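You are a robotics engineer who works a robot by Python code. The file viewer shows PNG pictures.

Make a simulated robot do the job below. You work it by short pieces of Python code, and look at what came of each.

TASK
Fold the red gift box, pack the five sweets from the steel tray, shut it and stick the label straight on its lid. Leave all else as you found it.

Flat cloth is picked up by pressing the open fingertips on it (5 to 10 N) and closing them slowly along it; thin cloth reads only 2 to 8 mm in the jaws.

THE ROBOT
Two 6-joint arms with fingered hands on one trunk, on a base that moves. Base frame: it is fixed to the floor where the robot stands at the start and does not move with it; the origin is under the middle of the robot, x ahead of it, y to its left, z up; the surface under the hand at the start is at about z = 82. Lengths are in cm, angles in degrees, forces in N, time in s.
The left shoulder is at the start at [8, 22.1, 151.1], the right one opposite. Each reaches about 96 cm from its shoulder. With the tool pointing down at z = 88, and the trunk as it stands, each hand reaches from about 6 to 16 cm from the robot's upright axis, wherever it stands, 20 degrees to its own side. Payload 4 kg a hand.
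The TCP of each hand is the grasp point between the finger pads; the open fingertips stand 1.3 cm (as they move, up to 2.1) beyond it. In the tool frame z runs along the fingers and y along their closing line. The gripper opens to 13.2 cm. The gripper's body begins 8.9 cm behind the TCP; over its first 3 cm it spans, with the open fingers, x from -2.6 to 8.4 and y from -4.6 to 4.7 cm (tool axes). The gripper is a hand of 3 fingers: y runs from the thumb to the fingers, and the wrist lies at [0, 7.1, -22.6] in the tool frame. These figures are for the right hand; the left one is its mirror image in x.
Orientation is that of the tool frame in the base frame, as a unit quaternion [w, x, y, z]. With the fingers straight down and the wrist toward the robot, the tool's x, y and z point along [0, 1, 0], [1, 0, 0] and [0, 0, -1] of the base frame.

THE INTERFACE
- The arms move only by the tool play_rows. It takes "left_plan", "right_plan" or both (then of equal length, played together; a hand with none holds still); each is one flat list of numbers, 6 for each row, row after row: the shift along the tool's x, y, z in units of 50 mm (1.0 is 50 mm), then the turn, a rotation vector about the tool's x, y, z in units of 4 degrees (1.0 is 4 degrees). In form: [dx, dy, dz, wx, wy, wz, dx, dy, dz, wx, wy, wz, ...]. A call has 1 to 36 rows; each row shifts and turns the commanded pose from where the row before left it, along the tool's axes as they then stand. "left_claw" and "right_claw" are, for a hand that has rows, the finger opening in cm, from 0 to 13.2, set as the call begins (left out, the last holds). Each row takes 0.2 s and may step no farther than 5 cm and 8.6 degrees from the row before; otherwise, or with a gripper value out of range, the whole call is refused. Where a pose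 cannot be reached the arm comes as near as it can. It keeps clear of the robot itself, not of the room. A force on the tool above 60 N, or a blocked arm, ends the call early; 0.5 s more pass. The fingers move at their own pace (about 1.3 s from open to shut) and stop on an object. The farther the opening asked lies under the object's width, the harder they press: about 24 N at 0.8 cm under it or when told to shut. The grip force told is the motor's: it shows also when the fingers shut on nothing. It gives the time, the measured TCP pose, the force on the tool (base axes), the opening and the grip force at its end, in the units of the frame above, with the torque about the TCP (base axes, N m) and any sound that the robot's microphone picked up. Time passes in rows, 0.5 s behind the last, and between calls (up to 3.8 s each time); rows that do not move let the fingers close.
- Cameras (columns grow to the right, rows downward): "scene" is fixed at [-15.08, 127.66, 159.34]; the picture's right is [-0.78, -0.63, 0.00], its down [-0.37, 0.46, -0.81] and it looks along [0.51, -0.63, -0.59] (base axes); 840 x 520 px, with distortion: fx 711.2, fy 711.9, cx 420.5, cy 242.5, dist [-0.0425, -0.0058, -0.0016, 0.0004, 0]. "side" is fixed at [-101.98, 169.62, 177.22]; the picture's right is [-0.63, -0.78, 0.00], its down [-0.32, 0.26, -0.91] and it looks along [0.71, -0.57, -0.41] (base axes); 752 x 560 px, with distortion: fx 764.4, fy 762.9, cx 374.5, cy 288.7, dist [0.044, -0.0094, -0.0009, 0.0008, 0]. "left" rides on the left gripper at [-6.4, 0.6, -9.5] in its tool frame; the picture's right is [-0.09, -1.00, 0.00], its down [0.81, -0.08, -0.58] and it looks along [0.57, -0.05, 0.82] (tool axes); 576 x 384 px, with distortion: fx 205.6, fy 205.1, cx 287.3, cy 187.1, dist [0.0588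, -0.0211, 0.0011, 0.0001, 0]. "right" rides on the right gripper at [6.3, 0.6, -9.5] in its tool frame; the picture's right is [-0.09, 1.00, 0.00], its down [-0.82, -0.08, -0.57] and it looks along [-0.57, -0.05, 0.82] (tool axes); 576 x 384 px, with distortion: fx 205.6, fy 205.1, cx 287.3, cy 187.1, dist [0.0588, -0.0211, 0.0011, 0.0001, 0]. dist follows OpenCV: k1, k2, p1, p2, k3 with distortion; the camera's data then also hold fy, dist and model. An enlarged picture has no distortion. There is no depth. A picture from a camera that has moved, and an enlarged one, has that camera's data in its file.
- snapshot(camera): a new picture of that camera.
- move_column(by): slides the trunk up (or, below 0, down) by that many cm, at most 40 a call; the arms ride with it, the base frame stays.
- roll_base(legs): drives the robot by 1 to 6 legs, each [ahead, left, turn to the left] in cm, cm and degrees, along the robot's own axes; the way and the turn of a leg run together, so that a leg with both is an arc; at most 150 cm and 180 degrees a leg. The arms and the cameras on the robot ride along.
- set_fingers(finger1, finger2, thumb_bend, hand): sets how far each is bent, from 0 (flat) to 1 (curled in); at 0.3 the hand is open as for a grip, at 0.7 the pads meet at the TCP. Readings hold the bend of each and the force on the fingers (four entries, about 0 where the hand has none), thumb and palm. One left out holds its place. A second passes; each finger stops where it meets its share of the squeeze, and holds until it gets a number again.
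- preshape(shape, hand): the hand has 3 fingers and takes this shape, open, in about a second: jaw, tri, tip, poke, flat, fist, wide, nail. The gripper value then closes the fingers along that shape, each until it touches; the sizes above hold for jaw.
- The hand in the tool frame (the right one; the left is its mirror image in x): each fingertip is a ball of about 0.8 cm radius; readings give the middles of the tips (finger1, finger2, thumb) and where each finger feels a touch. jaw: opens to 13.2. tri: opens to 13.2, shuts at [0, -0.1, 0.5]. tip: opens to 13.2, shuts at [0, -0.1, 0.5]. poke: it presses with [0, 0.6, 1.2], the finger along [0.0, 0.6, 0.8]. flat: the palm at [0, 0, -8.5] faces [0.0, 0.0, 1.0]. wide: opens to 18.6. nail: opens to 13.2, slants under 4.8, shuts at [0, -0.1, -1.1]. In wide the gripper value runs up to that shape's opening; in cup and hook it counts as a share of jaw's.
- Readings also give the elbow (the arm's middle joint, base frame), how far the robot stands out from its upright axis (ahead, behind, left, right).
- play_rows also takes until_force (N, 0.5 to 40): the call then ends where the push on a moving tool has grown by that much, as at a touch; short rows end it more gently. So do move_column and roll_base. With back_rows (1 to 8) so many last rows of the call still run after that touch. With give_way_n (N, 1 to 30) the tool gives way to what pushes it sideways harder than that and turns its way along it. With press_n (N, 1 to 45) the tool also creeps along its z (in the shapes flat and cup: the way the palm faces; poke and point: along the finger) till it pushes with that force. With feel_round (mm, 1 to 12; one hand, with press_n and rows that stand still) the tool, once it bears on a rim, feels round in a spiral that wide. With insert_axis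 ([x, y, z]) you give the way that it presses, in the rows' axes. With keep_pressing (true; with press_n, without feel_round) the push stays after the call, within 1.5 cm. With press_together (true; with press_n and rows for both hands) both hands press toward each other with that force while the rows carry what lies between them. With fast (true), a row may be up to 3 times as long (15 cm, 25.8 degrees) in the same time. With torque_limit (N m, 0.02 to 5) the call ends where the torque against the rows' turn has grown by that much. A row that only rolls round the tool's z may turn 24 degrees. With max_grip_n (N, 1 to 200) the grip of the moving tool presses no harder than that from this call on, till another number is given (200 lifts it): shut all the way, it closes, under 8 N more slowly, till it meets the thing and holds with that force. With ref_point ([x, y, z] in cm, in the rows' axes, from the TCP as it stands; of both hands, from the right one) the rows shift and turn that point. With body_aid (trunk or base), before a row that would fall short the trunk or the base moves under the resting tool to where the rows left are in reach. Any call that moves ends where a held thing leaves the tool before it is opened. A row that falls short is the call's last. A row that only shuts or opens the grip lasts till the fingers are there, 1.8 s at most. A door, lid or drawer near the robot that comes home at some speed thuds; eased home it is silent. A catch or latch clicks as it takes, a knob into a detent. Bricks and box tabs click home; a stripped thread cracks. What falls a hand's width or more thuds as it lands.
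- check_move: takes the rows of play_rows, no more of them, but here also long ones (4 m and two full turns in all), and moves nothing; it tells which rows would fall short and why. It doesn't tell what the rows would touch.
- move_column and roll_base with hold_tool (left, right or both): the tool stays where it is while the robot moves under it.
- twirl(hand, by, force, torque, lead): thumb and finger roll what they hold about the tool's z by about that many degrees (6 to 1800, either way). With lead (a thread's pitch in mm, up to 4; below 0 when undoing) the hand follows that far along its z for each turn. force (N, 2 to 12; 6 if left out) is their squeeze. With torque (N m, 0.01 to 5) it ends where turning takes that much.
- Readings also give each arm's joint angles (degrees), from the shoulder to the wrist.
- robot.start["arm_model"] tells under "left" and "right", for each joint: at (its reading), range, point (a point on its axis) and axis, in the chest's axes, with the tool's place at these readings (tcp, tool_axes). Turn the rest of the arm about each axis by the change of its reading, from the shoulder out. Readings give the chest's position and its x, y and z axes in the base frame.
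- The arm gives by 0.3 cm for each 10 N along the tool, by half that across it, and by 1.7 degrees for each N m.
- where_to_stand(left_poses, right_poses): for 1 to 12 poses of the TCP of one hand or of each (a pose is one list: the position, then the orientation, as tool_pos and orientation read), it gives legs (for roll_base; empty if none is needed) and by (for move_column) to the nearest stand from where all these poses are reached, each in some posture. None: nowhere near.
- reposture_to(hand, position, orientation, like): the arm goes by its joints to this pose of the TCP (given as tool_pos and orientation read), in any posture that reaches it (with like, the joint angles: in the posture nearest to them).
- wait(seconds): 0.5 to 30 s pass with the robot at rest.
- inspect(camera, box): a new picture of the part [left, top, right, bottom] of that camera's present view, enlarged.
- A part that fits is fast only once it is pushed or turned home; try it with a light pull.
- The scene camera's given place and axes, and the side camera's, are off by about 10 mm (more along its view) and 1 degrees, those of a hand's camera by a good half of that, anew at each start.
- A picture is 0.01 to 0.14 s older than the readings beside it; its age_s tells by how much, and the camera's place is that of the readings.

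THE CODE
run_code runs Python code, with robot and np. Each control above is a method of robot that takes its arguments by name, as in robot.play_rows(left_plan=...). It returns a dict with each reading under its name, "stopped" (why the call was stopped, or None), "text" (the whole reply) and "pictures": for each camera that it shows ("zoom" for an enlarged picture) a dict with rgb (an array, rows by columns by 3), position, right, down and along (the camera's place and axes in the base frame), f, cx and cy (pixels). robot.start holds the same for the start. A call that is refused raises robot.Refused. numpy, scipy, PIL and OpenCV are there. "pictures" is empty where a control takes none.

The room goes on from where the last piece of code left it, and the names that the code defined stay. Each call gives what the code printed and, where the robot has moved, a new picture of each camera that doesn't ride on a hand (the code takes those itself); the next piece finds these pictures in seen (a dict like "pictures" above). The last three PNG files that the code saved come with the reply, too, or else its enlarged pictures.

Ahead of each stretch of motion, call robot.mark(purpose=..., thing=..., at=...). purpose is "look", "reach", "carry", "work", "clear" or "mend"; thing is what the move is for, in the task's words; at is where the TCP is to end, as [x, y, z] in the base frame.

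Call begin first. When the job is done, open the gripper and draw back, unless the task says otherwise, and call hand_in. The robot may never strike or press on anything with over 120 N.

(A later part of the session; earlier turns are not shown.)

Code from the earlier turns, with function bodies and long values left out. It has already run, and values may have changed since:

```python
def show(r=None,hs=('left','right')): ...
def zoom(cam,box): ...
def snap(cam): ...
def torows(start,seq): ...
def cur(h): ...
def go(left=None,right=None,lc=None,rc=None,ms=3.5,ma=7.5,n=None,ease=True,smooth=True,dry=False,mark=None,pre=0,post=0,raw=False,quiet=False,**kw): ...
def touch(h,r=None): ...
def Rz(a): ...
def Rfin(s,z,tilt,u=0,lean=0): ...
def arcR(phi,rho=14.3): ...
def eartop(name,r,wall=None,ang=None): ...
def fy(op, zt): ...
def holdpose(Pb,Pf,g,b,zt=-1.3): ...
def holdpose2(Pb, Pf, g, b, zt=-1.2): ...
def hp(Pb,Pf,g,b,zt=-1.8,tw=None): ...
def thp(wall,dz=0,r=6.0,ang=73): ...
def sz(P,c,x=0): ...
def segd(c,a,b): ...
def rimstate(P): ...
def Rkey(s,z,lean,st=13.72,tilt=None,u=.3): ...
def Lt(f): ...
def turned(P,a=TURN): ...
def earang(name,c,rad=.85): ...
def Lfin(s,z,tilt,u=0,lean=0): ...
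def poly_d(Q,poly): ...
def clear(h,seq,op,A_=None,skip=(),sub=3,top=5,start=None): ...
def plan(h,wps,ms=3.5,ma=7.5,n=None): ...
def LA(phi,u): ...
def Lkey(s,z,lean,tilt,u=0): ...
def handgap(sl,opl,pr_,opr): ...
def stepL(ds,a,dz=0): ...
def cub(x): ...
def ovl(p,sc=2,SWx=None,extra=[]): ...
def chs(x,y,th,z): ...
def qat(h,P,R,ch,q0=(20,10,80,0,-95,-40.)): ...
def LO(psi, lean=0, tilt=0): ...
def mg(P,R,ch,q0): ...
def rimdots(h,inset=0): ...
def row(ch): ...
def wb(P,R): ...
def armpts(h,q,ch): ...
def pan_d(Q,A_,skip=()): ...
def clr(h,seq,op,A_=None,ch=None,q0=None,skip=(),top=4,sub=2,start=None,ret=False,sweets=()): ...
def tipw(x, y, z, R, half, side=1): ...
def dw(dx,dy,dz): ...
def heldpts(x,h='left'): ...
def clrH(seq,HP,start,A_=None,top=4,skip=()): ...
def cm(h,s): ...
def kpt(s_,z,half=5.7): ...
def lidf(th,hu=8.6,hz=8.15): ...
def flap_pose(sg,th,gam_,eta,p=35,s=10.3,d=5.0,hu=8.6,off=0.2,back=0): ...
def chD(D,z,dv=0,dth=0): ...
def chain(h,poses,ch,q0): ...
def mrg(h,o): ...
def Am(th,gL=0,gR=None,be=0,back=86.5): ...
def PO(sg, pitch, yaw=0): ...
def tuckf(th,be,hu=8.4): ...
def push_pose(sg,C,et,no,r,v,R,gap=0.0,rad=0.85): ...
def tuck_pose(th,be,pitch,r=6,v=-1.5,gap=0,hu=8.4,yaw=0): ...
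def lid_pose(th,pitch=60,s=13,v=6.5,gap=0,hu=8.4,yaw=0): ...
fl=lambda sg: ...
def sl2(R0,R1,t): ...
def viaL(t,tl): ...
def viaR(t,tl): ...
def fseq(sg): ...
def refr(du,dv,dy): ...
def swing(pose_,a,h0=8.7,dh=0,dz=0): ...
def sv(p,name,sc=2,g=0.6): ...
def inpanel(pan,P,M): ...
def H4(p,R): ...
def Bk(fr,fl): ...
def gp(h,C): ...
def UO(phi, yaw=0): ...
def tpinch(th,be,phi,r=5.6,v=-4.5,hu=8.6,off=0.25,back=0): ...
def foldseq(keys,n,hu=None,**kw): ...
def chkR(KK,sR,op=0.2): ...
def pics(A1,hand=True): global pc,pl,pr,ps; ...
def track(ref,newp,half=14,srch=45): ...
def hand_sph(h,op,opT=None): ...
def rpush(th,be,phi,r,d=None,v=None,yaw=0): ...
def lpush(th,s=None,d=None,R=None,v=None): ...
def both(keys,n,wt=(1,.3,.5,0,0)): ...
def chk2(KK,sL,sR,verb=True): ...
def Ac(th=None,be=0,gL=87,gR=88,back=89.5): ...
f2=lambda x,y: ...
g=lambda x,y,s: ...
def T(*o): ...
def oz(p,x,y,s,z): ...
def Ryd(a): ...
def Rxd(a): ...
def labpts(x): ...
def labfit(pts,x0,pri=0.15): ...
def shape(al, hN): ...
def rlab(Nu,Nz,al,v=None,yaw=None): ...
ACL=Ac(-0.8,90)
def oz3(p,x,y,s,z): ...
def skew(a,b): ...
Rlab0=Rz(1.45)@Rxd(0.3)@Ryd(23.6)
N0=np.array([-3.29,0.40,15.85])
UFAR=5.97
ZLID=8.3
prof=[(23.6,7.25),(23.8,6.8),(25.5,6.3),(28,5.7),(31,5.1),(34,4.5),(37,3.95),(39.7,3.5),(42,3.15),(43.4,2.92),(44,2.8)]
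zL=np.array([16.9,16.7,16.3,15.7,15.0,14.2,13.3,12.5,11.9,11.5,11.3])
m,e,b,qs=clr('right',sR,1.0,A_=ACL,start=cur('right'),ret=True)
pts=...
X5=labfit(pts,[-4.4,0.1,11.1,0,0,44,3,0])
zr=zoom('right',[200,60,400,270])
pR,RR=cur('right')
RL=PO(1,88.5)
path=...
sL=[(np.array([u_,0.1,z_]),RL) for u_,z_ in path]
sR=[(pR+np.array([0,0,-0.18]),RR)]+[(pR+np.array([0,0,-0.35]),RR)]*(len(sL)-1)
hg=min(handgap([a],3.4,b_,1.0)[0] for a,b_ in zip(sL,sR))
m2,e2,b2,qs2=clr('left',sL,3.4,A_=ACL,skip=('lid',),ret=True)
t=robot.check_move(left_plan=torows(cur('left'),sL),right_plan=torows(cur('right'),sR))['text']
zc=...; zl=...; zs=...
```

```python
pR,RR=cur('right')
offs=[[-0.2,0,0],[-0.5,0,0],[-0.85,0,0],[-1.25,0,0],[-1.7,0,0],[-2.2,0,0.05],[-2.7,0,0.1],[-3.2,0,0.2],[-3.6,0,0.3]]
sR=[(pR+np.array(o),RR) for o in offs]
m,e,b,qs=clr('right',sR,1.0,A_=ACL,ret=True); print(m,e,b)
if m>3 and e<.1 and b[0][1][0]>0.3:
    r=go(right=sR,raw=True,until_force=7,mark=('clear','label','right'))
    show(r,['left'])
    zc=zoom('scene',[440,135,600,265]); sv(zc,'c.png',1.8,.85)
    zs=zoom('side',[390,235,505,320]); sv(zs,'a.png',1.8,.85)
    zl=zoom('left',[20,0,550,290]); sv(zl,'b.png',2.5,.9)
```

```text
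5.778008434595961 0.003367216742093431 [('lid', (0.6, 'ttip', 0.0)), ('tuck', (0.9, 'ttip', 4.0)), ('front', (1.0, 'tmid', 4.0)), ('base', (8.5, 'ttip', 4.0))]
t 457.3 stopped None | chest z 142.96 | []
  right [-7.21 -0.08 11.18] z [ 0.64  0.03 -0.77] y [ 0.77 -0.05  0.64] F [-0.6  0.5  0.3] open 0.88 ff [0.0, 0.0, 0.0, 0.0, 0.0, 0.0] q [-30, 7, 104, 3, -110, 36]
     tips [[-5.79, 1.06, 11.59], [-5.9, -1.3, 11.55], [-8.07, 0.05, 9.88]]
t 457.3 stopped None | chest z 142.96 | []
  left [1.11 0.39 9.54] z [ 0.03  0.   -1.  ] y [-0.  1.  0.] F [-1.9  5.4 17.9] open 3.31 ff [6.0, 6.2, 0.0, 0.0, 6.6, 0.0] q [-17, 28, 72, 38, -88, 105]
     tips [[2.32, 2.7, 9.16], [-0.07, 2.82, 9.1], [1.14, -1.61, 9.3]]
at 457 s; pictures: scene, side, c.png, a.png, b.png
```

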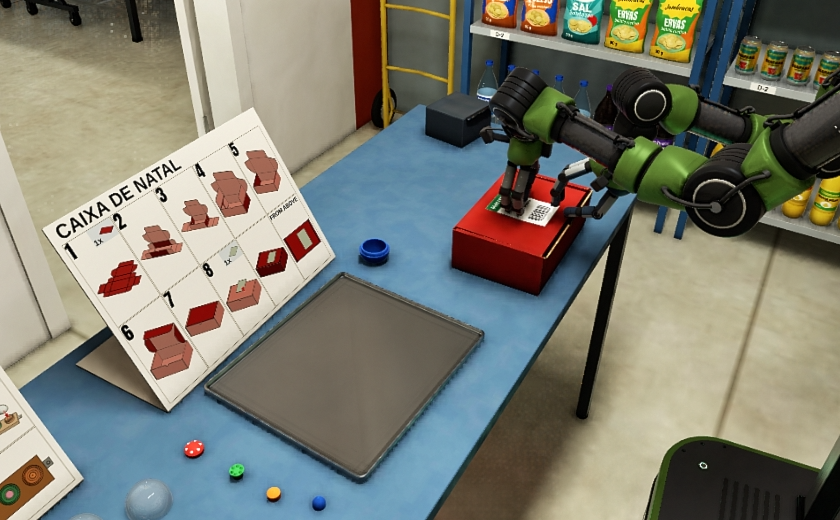

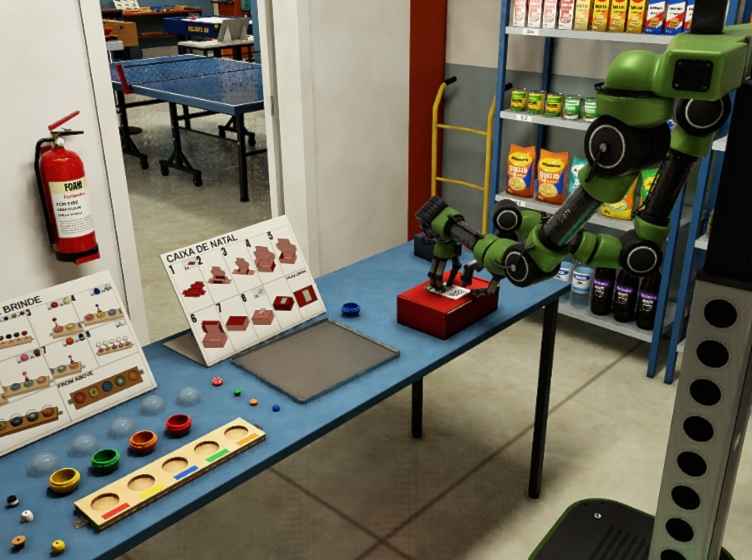

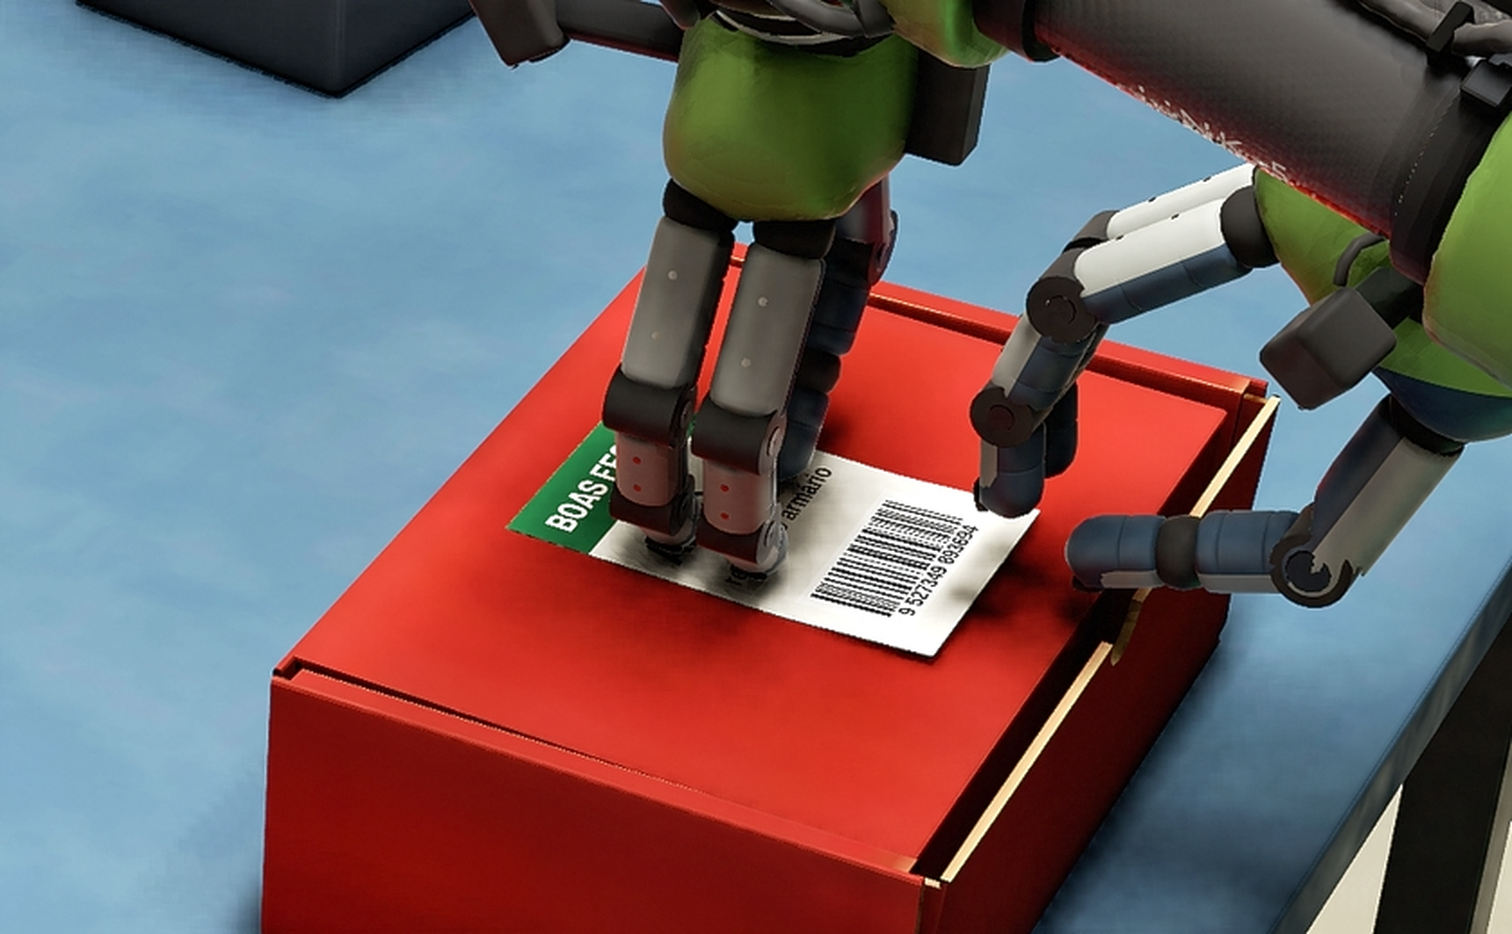

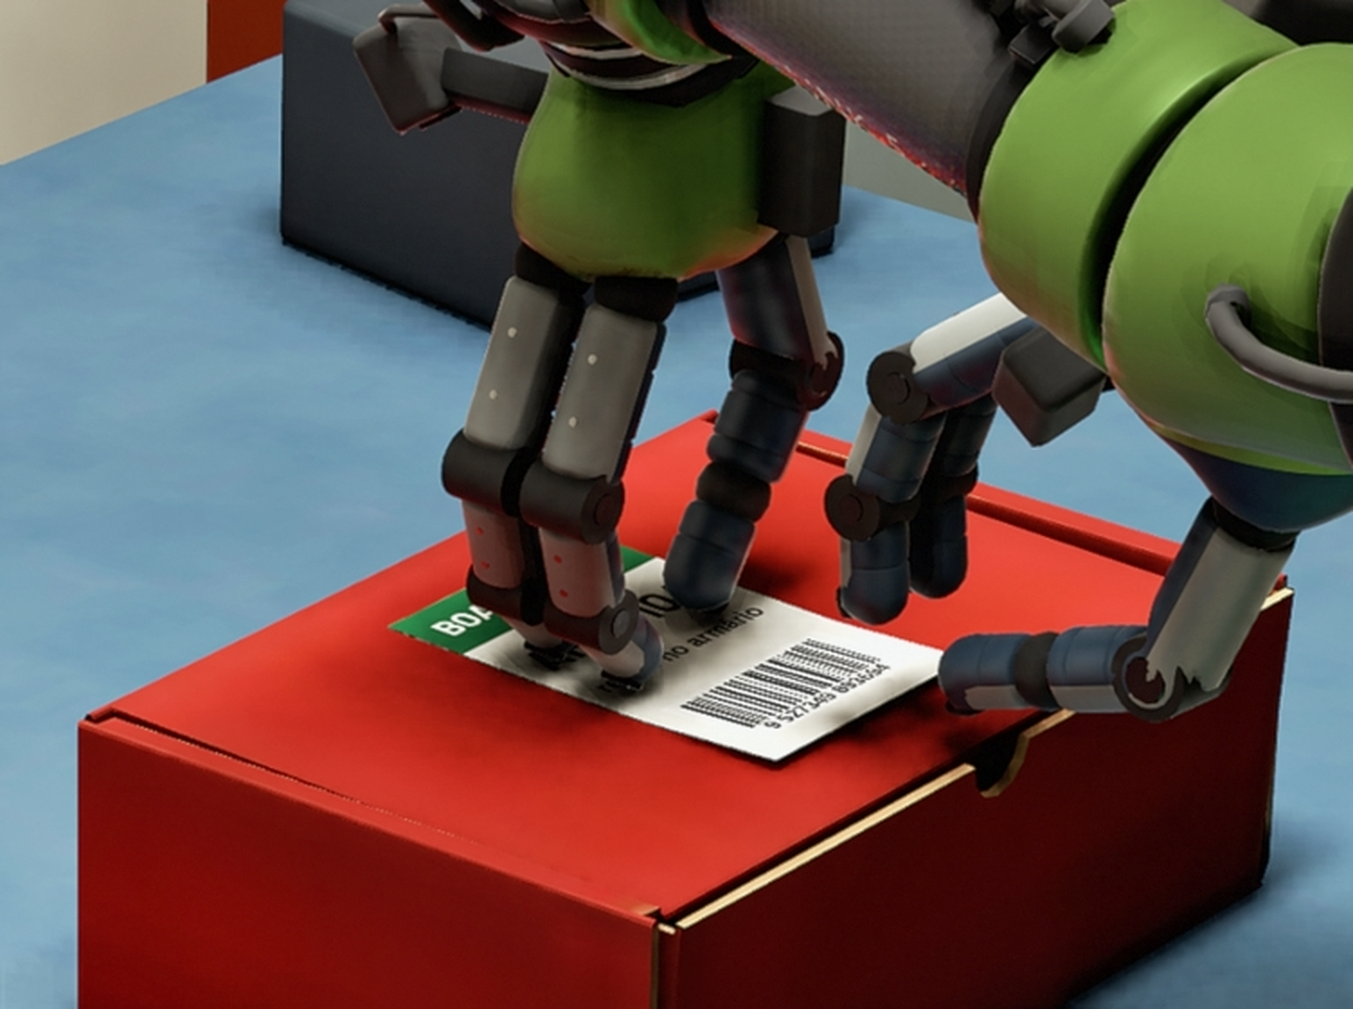

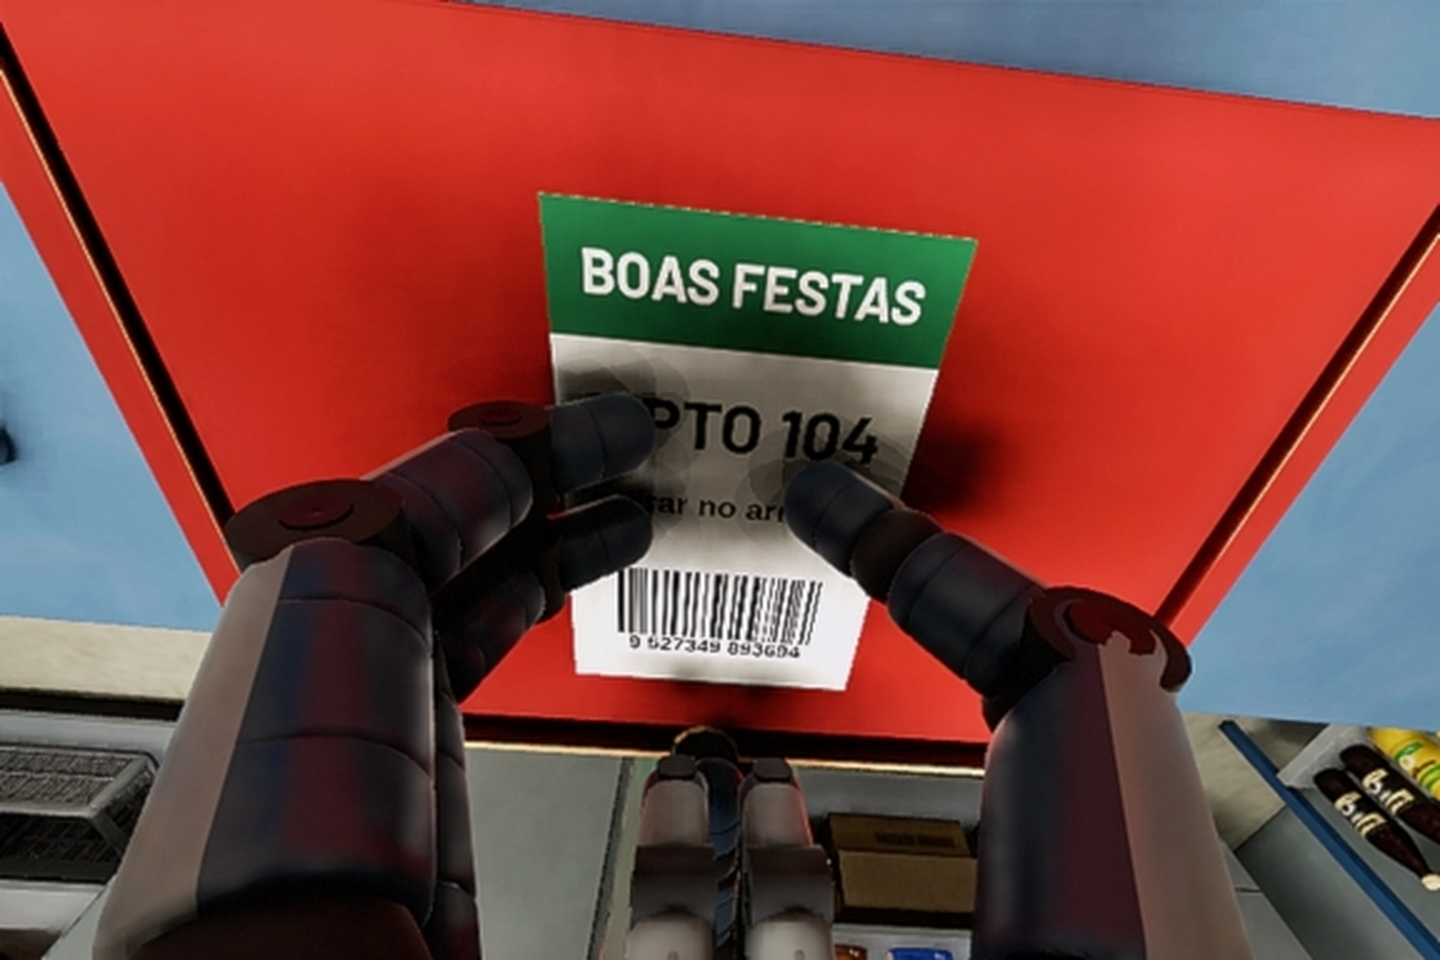

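```python
pR,RR=cur('right'); RL=PO(1,88.5)
path=[(1.05,9.5),(1.0,10.2),(0.4,10.7),(-0.9,10.9),(-2.4,10.9),(-3.5,10.6),(-3.8,10.1),(-3.8,9.6),(-3.8,9.2),(-3.8,8.9),(-3.8,8.7)]+[(-3.8,8.7)]*6
sL=[(np.array([u_,-0.05 if i>2 else 0.1,z_]),RL) for i,(u_,z_) in enumerate(path)]
sR=plan('right',[(pR+np.array([-2.0,-3,3.0]),UO(46,1)),(np.array([-9.5,-13,19]),UO(36)),(np.array([-8,-24,23]),UO(30))],n=11); sR=sR+[sR[-1]]*(len(sL)-len(sR))
hg=[handgap([a],3.4,b_,1.0)[0][0] for a,b_ in zip(sL,sR)]; print(hg)
m,e,b,qs=clr('right',sR,1.0,A_=ACL,start=cur('right'),ret=True); print(m,e,b,qs.min(0).round(),qs.max(0).round())
m2,e2,b2,qs2=clr('left',sL,3.4,A_=ACL,skip=('lid',),ret=True); print(m2,e2,b2)
t=robot.check_move(left_plan=torows(cur('left'),sL),right_plan=torows(cur('right'),sR))['text']; print(t[:60])
if min(m,m2)>3 and max(e,e2)<.1 and min(hg)>1.5 and b[0][1][0]>0.5 and t.startswith('every row'):
    r=go(left=sL,right=sR,raw=True,mark=('work','label','left'))
    print(touch('left'))
    zc=zoom('scene',[440,135,600,265]); sv(zc,'c.png',1.8,.85)
    zs=zoom('side',[390,235,505,320]); sv(zs,'a.png',1.8,.85)
    pl=snap('left'); sv(pl,'b.png',2.5,.9)
```

```text
[3.5, 4.5, 4.8, 5.0, 5.6, 7.4, 9.9, 12.2, 14.1, 15.5, 16.1, 16.1, 16.1, 16.1, 16.1, 16.1, 16.1]
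2.660047559981294 0.007692161759502465 [('front', (1.4, 'ttip', 0.0)), ('lid', (1.5, 'ttip', 0.0)), ('tuck', (1.6, 'ttip', 0.0)), ('inR', (7.4, 'ttip', 3.5))] [ -31.  -11.  104.   -6. -112.    2.] [   2.    7.  136.    2. -106.   36.]
22.74056257223927 0.008987249489541726 [('tuck', (1.8, 'ftip', 16.0)), ('front', (2.5, 'ftip', 9.0)), ('back', (5.0, 'ftip', 0.0)), ('inR', (6.7, 'tmid', 10.0))]
every row is in reach
left fingertips at the last pose, as n
at 457 s; pictures: scene, side
```

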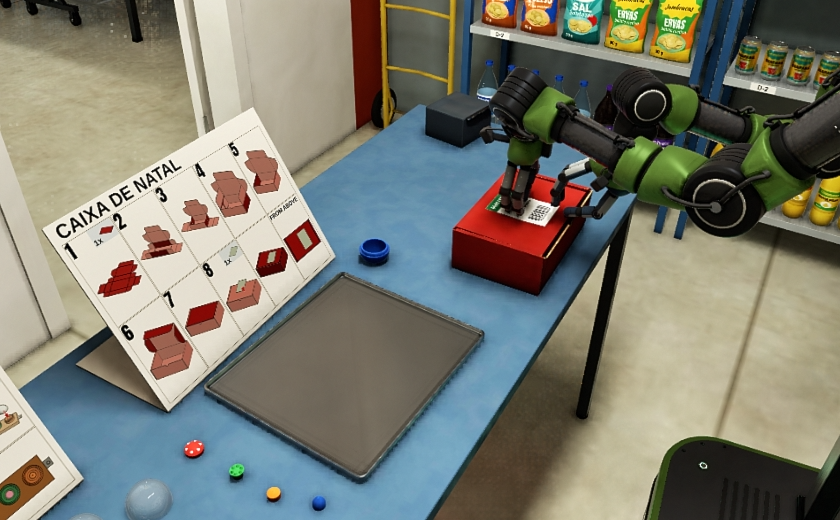

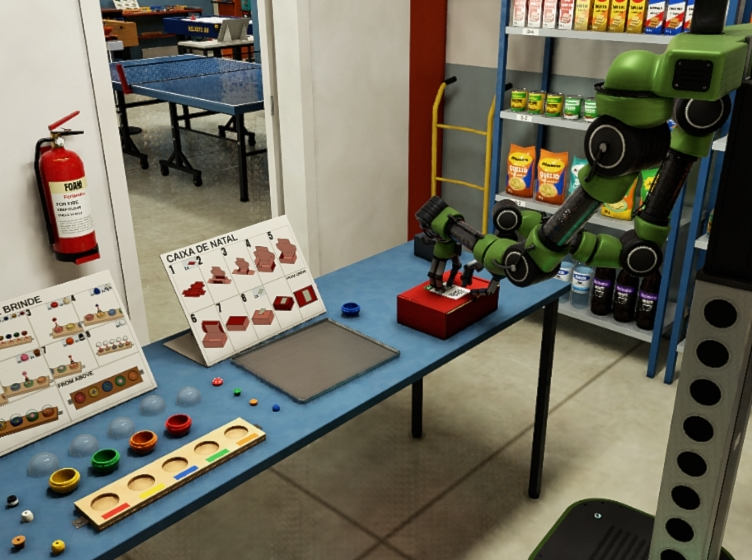

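```python
sR=plan('right',[(pR+np.array([-1.6,-3,3.2]),UO(41,1)),(np.array([-8.5,-13,19]),UO(26)),(np.array([-6,-25,23]),UO(16))],n=11); sR=sR+[sR[-1]]*(len(sL)-len(sR))
hg=[handgap([a],3.4,b_,1.0)[0][0] for a,b_ in zip(sL,sR)]; print(hg)
m,e,b,qs=clr('right',sR,1.0,A_=ACL,start=cur('right'),ret=True); print(m,e,b,qs.min(0).round(),qs.max(0).round())
t=robot.check_move(left_plan=torows(cur('left'),sL),right_plan=torows(cur('right'),sR))['text']; print(t[:60])
if min(m,m2)>3 and max(e,e2)<.1 and min(hg)>1.5 and b[0][1][0]>0.5 and t.startswith('every row'):
    r=go(left=sL,right=sR,raw=True,mark=('work','label','left'))
    print(touch('left'))
    zc=zoom('scene',[440,135,600,265]); sv(zc,'c.png',1.8,.85)
    zs=zoom('side',[390,235,505,320]); sv(zs,'a.png',1.8,.85)
    pl=snap('left'); sv(pl,'b.png',2.5,.9)
```

```text
[3.5, 4.6, 4.8, 5.0, 5.5, 7.6, 10.4, 12.1, 13.9, 15.2, 15.9, 15.9, 15.9, 15.9, 15.9, 15.9, 15.9]
5.859539038663883 0.005138687289191039 [('front', (1.5, 'ttip', 0.0)), ('lid', (1.5, 'ttip', 0.0)), ('tuck', (1.6, 'ttip', 0.0)), ('inR', (7.2, 'ttip', 4.0))] [ -32.  -17.  105.  -10. -109.    0.] [  4.   7. 133.   2. -83.  36.]
every row is in reach
left fingertips at the last pose, as n
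t 462.2 stopped None | chest z 142.91 | []
  left [-3.88 -0.14  9.59] z [ 0.04  0.   -1.  ] y [-0.  1.  0.] F [-2.5  1.1 19.6] open 3.39 ff [8.8, 7.4, 0.1, 0.1, 4.3, 0.1] q [-18, 20, 84, 38, -91, 109]
     tips [[-2.73, 2.32, 9.09], [-5.08, 2.24, 9.15], [-3.77, -2.78, 9.16]]
  right [ -5.87 -25.03  22.94] z [ 0.96 -0.   -0.28] y [ 0.28 -0.    0.96] F [-0.7  0.  -0.4] open 0.88 ff [0.0, 0.0, 0.0, 0.0, 0.1, 0.0] q [5, -17, 134, 0, -83, 0]
     tips [[-4.9, -23.85, 24.02], [-5.02, -26.21, 24.04], [-5.85, -24.99, 21.37]]
[([-2.79, 2.32, 8.24], [-0.06, 0.0, -0.85]), ([-5.01, 2.25, 8.16], [0.07, 0.01, -0.99]), ([-4.12, -2.88, 8.25], [-0.35, -0.1, -0.91])]
at 462 s; pictures: scene, side, c.png, a.png, b.png
```

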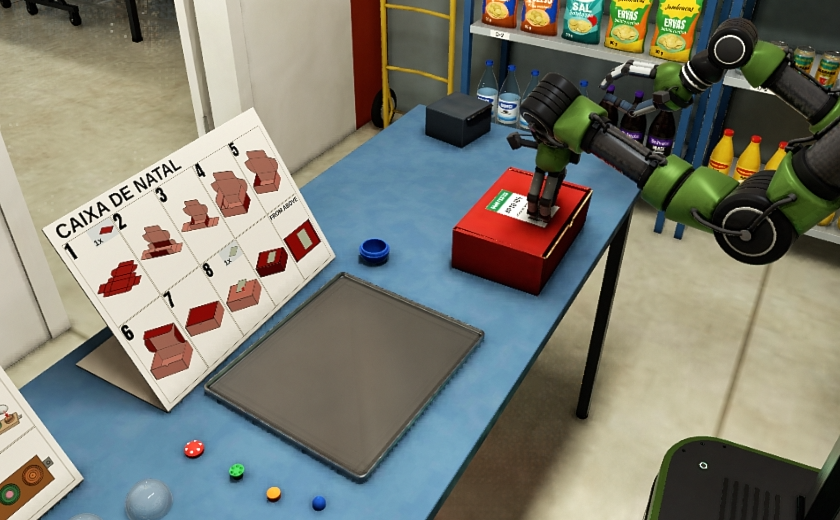

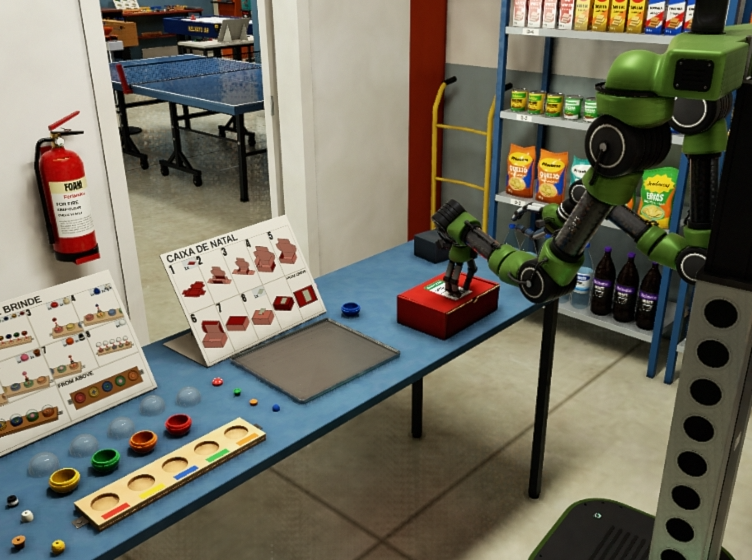

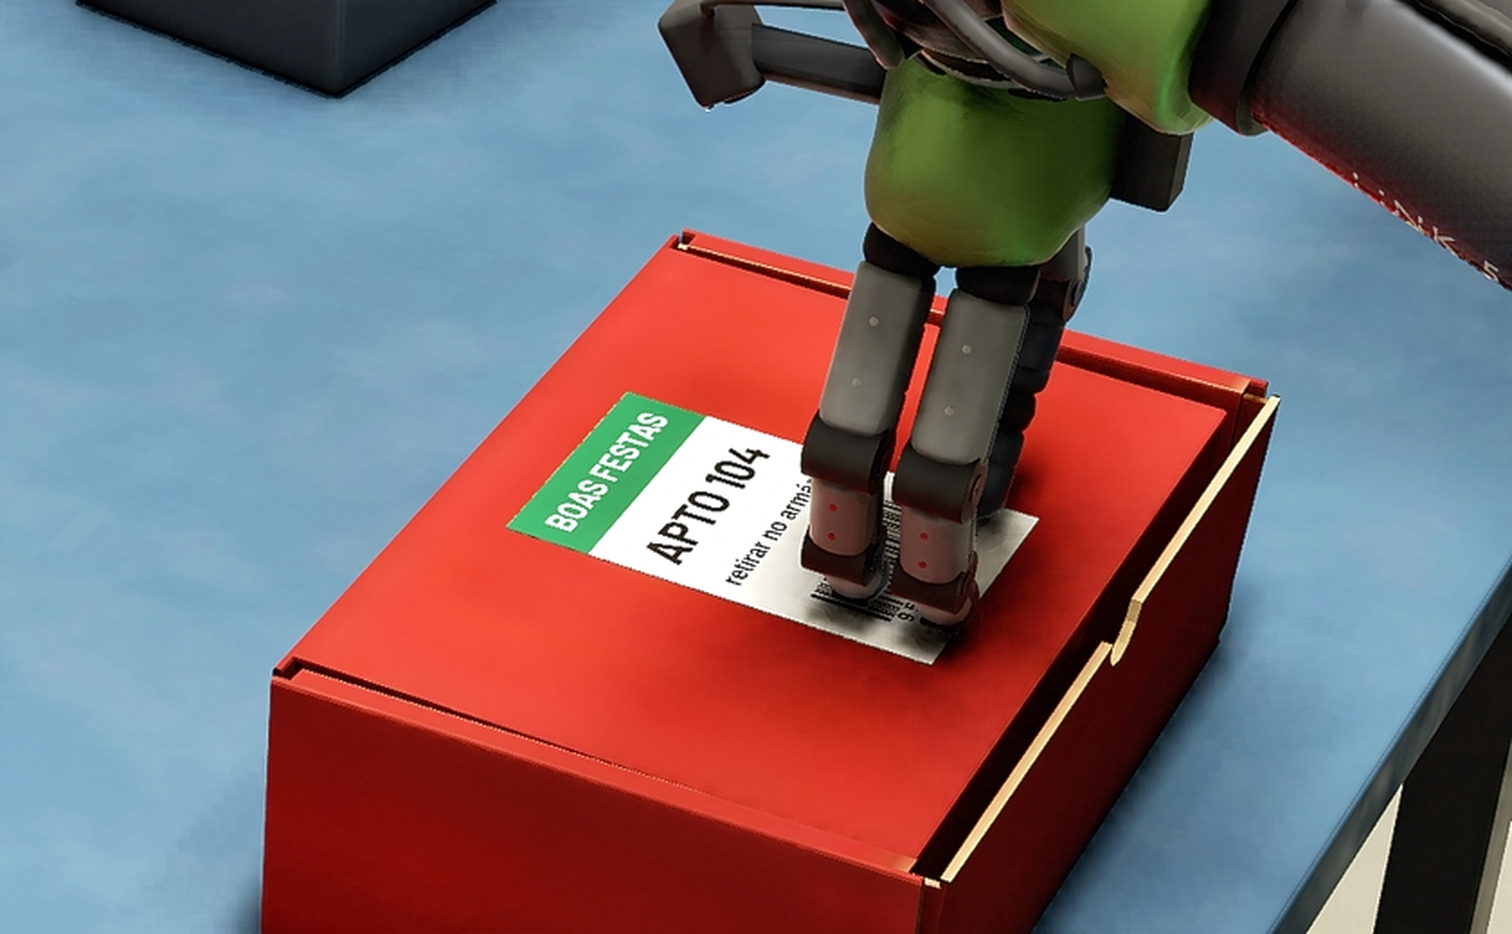

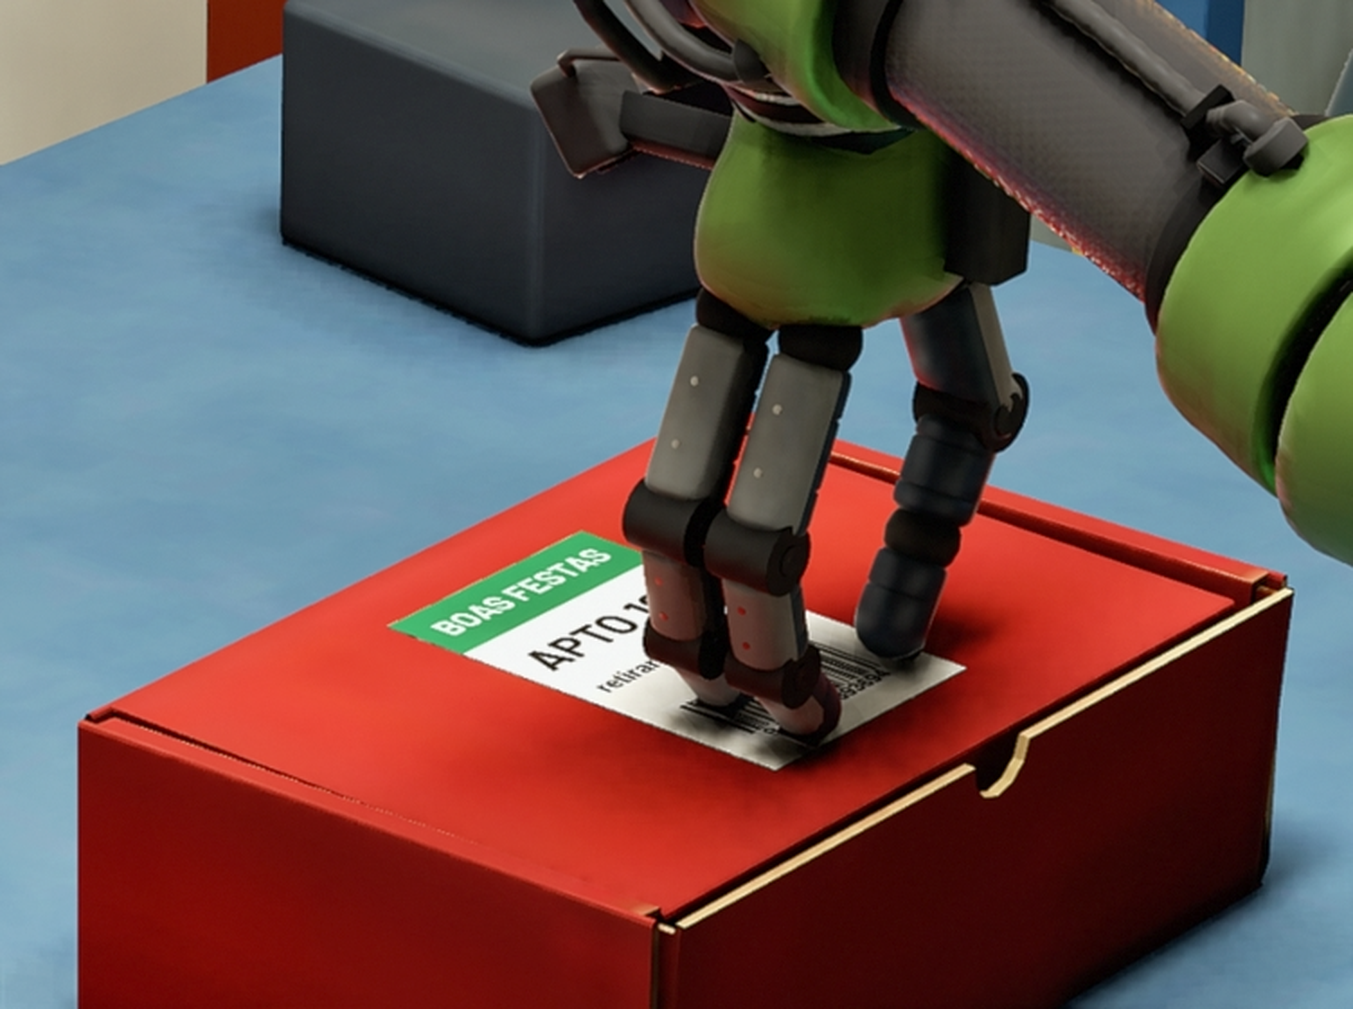

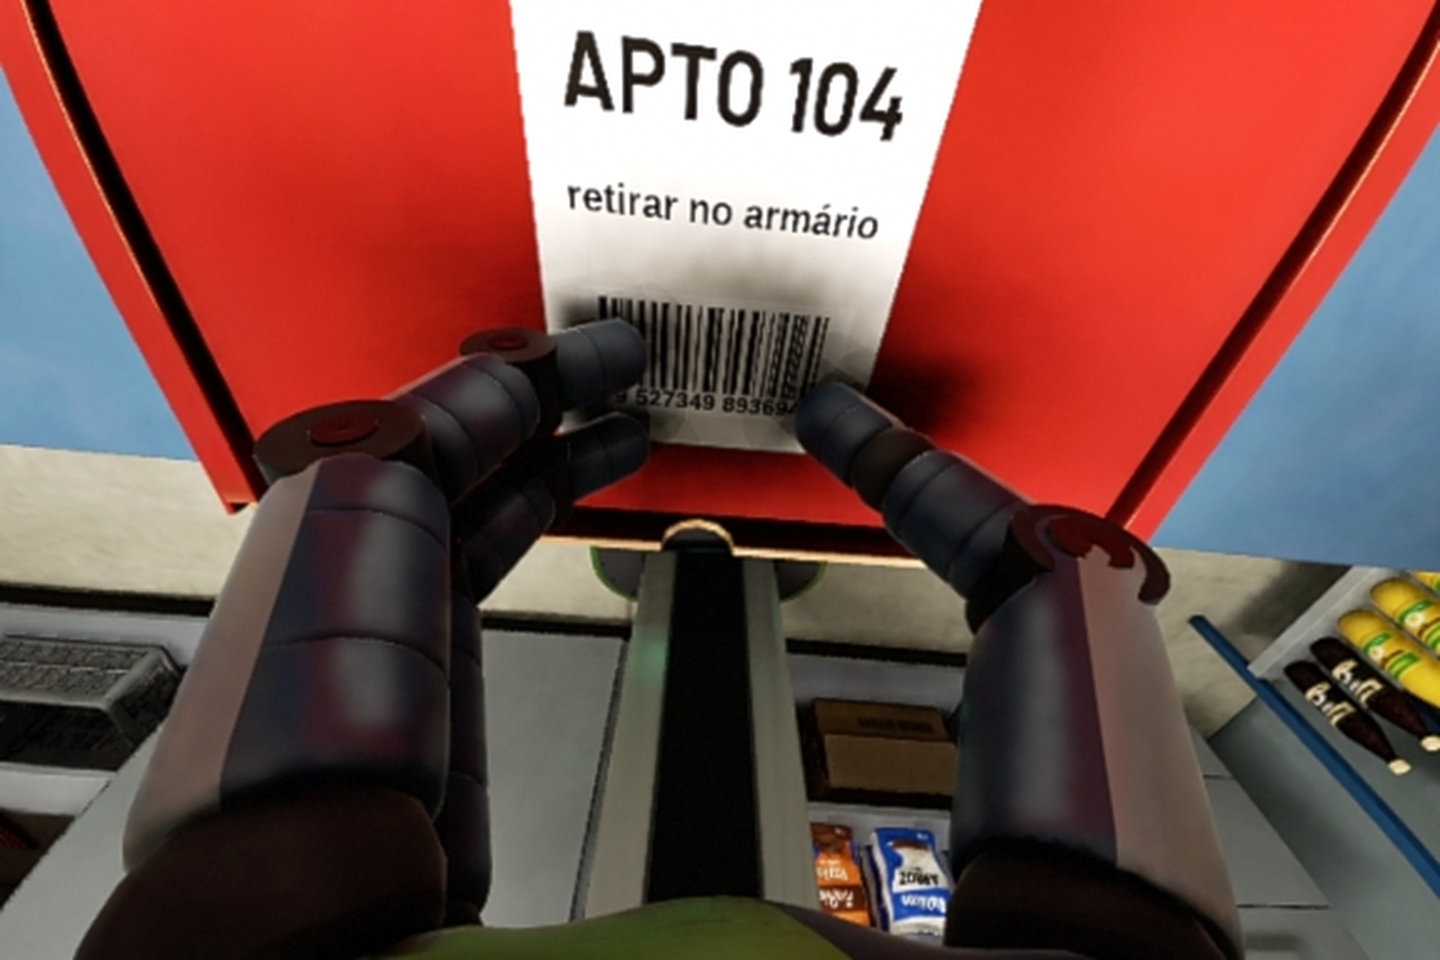

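```python
RL=PO(1,88.5)
path=[(-3.8,9.5),(-3.7,10.3),(-2.6,11.0),(-0.6,11.3),(1.6,11.3),(3.2,11.0),(3.9,10.4),(3.95,9.8),(3.95,9.35),(3.95,9.0),(3.95,8.8)]+[(3.95,8.8)]*7
sL=[(np.array([u_,0.0,z_]),RL) for u_,z_ in path]
m2,e2,b2,qs2=clr('left',sL,3.4,A_=ACL,skip=('lid',),ret=True); print(m2,e2,b2)
if m2>3 and e2<.1:
    r=go(left=sL,raw=True,mark=('work','label','left')); print(touch('left'))
    sL=plan('left',[(np.array([3.95,0,11.]),RL),(np.array([3.0,1.5,16.]),PO(1,84))],ms=2.0)
    m2,e2,b2,qs2=clr('left',sL,3.4,A_=ACL,skip=('lid',),ret=True); print(m2,e2,b2)
    r=go(left=sL,raw=True,mark=('clear','gift box','left'))
    zl=zoom('left',[70,20,500,300]); sv(zl,'b.png',2.5,.9)
    wl=[(np.array([-1,10,23.]),PO(1,70)),(np.array([-8,24,27.]),PO(1,50))]
    sL=plan('left',wl); m2,e2,b2,qs2=clr('left',sL,9,A_=ACL,start=cur('left'),ret=True); print(len(sL),m2,e2,b2)
    pR,RR=cur('right'); sR=[(pR,RR)]*len(sL)
    m,e,b,qs=clr('right',sR[:1],9,A_=ACL,ret=True); print(m,e,b)
    t=robot.check_move(left_plan=torows(cur('left'),sL))['text']; print(t[:60])
    if m2>3 and e2<.1 and b2[0][1][0]>3 and b[0][1][0]>3 and t.startswith('every row'):
        r=go(left=sL,right=sR,lc=9,rc=9,raw=True,mark=('clear','gift box','left'))
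    zc=zoom('scene',[440,155,600,300]); sv(zc,'c.png',1.8,.85)
    zs=zoom('side',[390,255,505,345]); sv(zs,'a.png',1.8,.85)
```

```text
22.644680413740204 0.008218163023652652 [('tuck', (2.0, 'ftip', 0.0)), ('back', (2.1, 'ftip', 17.0)), ('front', (2.6, 'ftip', 0.0)), ('dustL', (6.8, 'fmid', 10.0))]
t 466.5 stopped None | chest z 142.87 | []
  left [4.21 0.24 9.79] z [ 0.03 -0.   -1.  ] y [ 0.  1. -0.] F [-3.6  3.4 38.5] open 3.35 ff [8.7, 14.1, 0.0, 0.1, 15.9, 0.0] q [-16, 35, 61, 39, -86, 102]
     tips [[5.42, 2.6, 9.34], [3.1, 2.66, 9.2], [4.27, -2.22, 9.39]]
[([5.63, 2.51, 8.47], [0.21, -0.09, -0.87]), ([3.27, 2.61, 8.29], [0.17, -0.05, -0.92]), ([4.37, -2.46, 8.43], [0.11, -0.24, -0.96])]
21.603119803057098 0.007823341089790362 [('back', (2.7, 'ftip', 0.0)), ('dustL', (7.7, 'fmid', 0.0)), ('dustR', (7.7, 'tmid', 0.0)), ('inR', (7.7, 'tmid', 0.0))]
t 468.7 stopped None | chest z 143.02 | []
  left [ 2.78  1.43 14.02] z [ 0.09  0.   -1.  ] y [-0.  1.  0.] F [-0.5 -0.3  0. ] open 3.27 ff [0.1, 0.1, 0.0, 0.0, 0.0, 0.1] q [-15, 29, 78, 38, -92, 106]
     tips [[3.94, 4.03, 13.58], [1.7, 3.85, 13.37], [2.81, -1.23, 13.6]]
10 11.929744639160319 0.0065576631606700485 [('lid', (5.1, 'ftip', 0.0)), ('inL', (6.4, 'ftip', 0.0)), ('dustL', (6.5, 'ftip', 0.0)), ('back', (6.7, 'ftip', 0.0))]
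6.034370882693501 0.0014325464832124326 [('outR', (14.7, 'ttip', 0.0)), ('front', (15.1, 'ttip', 0.0)), ('feR', (15.1, 'ttip', 0.0)), ('inR', (15.2, 'ttip', 0.0))]
every row is in reach
left fingertips at the last pose, as n
t 472.2 stopped None | chest z 142.99 | []
  left [-8.14 23.96 27.06] z [ 0.64 -0.   -0.77] y [-0.  1. -0.] F [-0.4 -0.2 -0.2] open 8.93 ff [0.1, 0.0, 0.0, 0.0, 0.0, 0.0] q [16, 3, 130, 53, -103, 82]
     tips [[-6.95, 29.27, 27.5], [-8.74, 29.28, 25.95], [-7.88, 18.63, 26.82]]
  right [ -5.96 -25.1   22.9 ] z [ 0.96 -0.01 -0.28] y [0.28 0.   0.96] F [-0.  -0.2  0.2] open 8.84 ff [0.1, 0.1, 0.0, 0.0, 0.0, 0.0] q [5, -17, 134, 0, -83, 0]
     tips [[-3.98, -23.86, 27.91], [-4.0, -26.24, 27.8], [-7.15, -25.14, 17.6]]
at 472 s; pictures: scene, side, b.png, c.png, a.png
```

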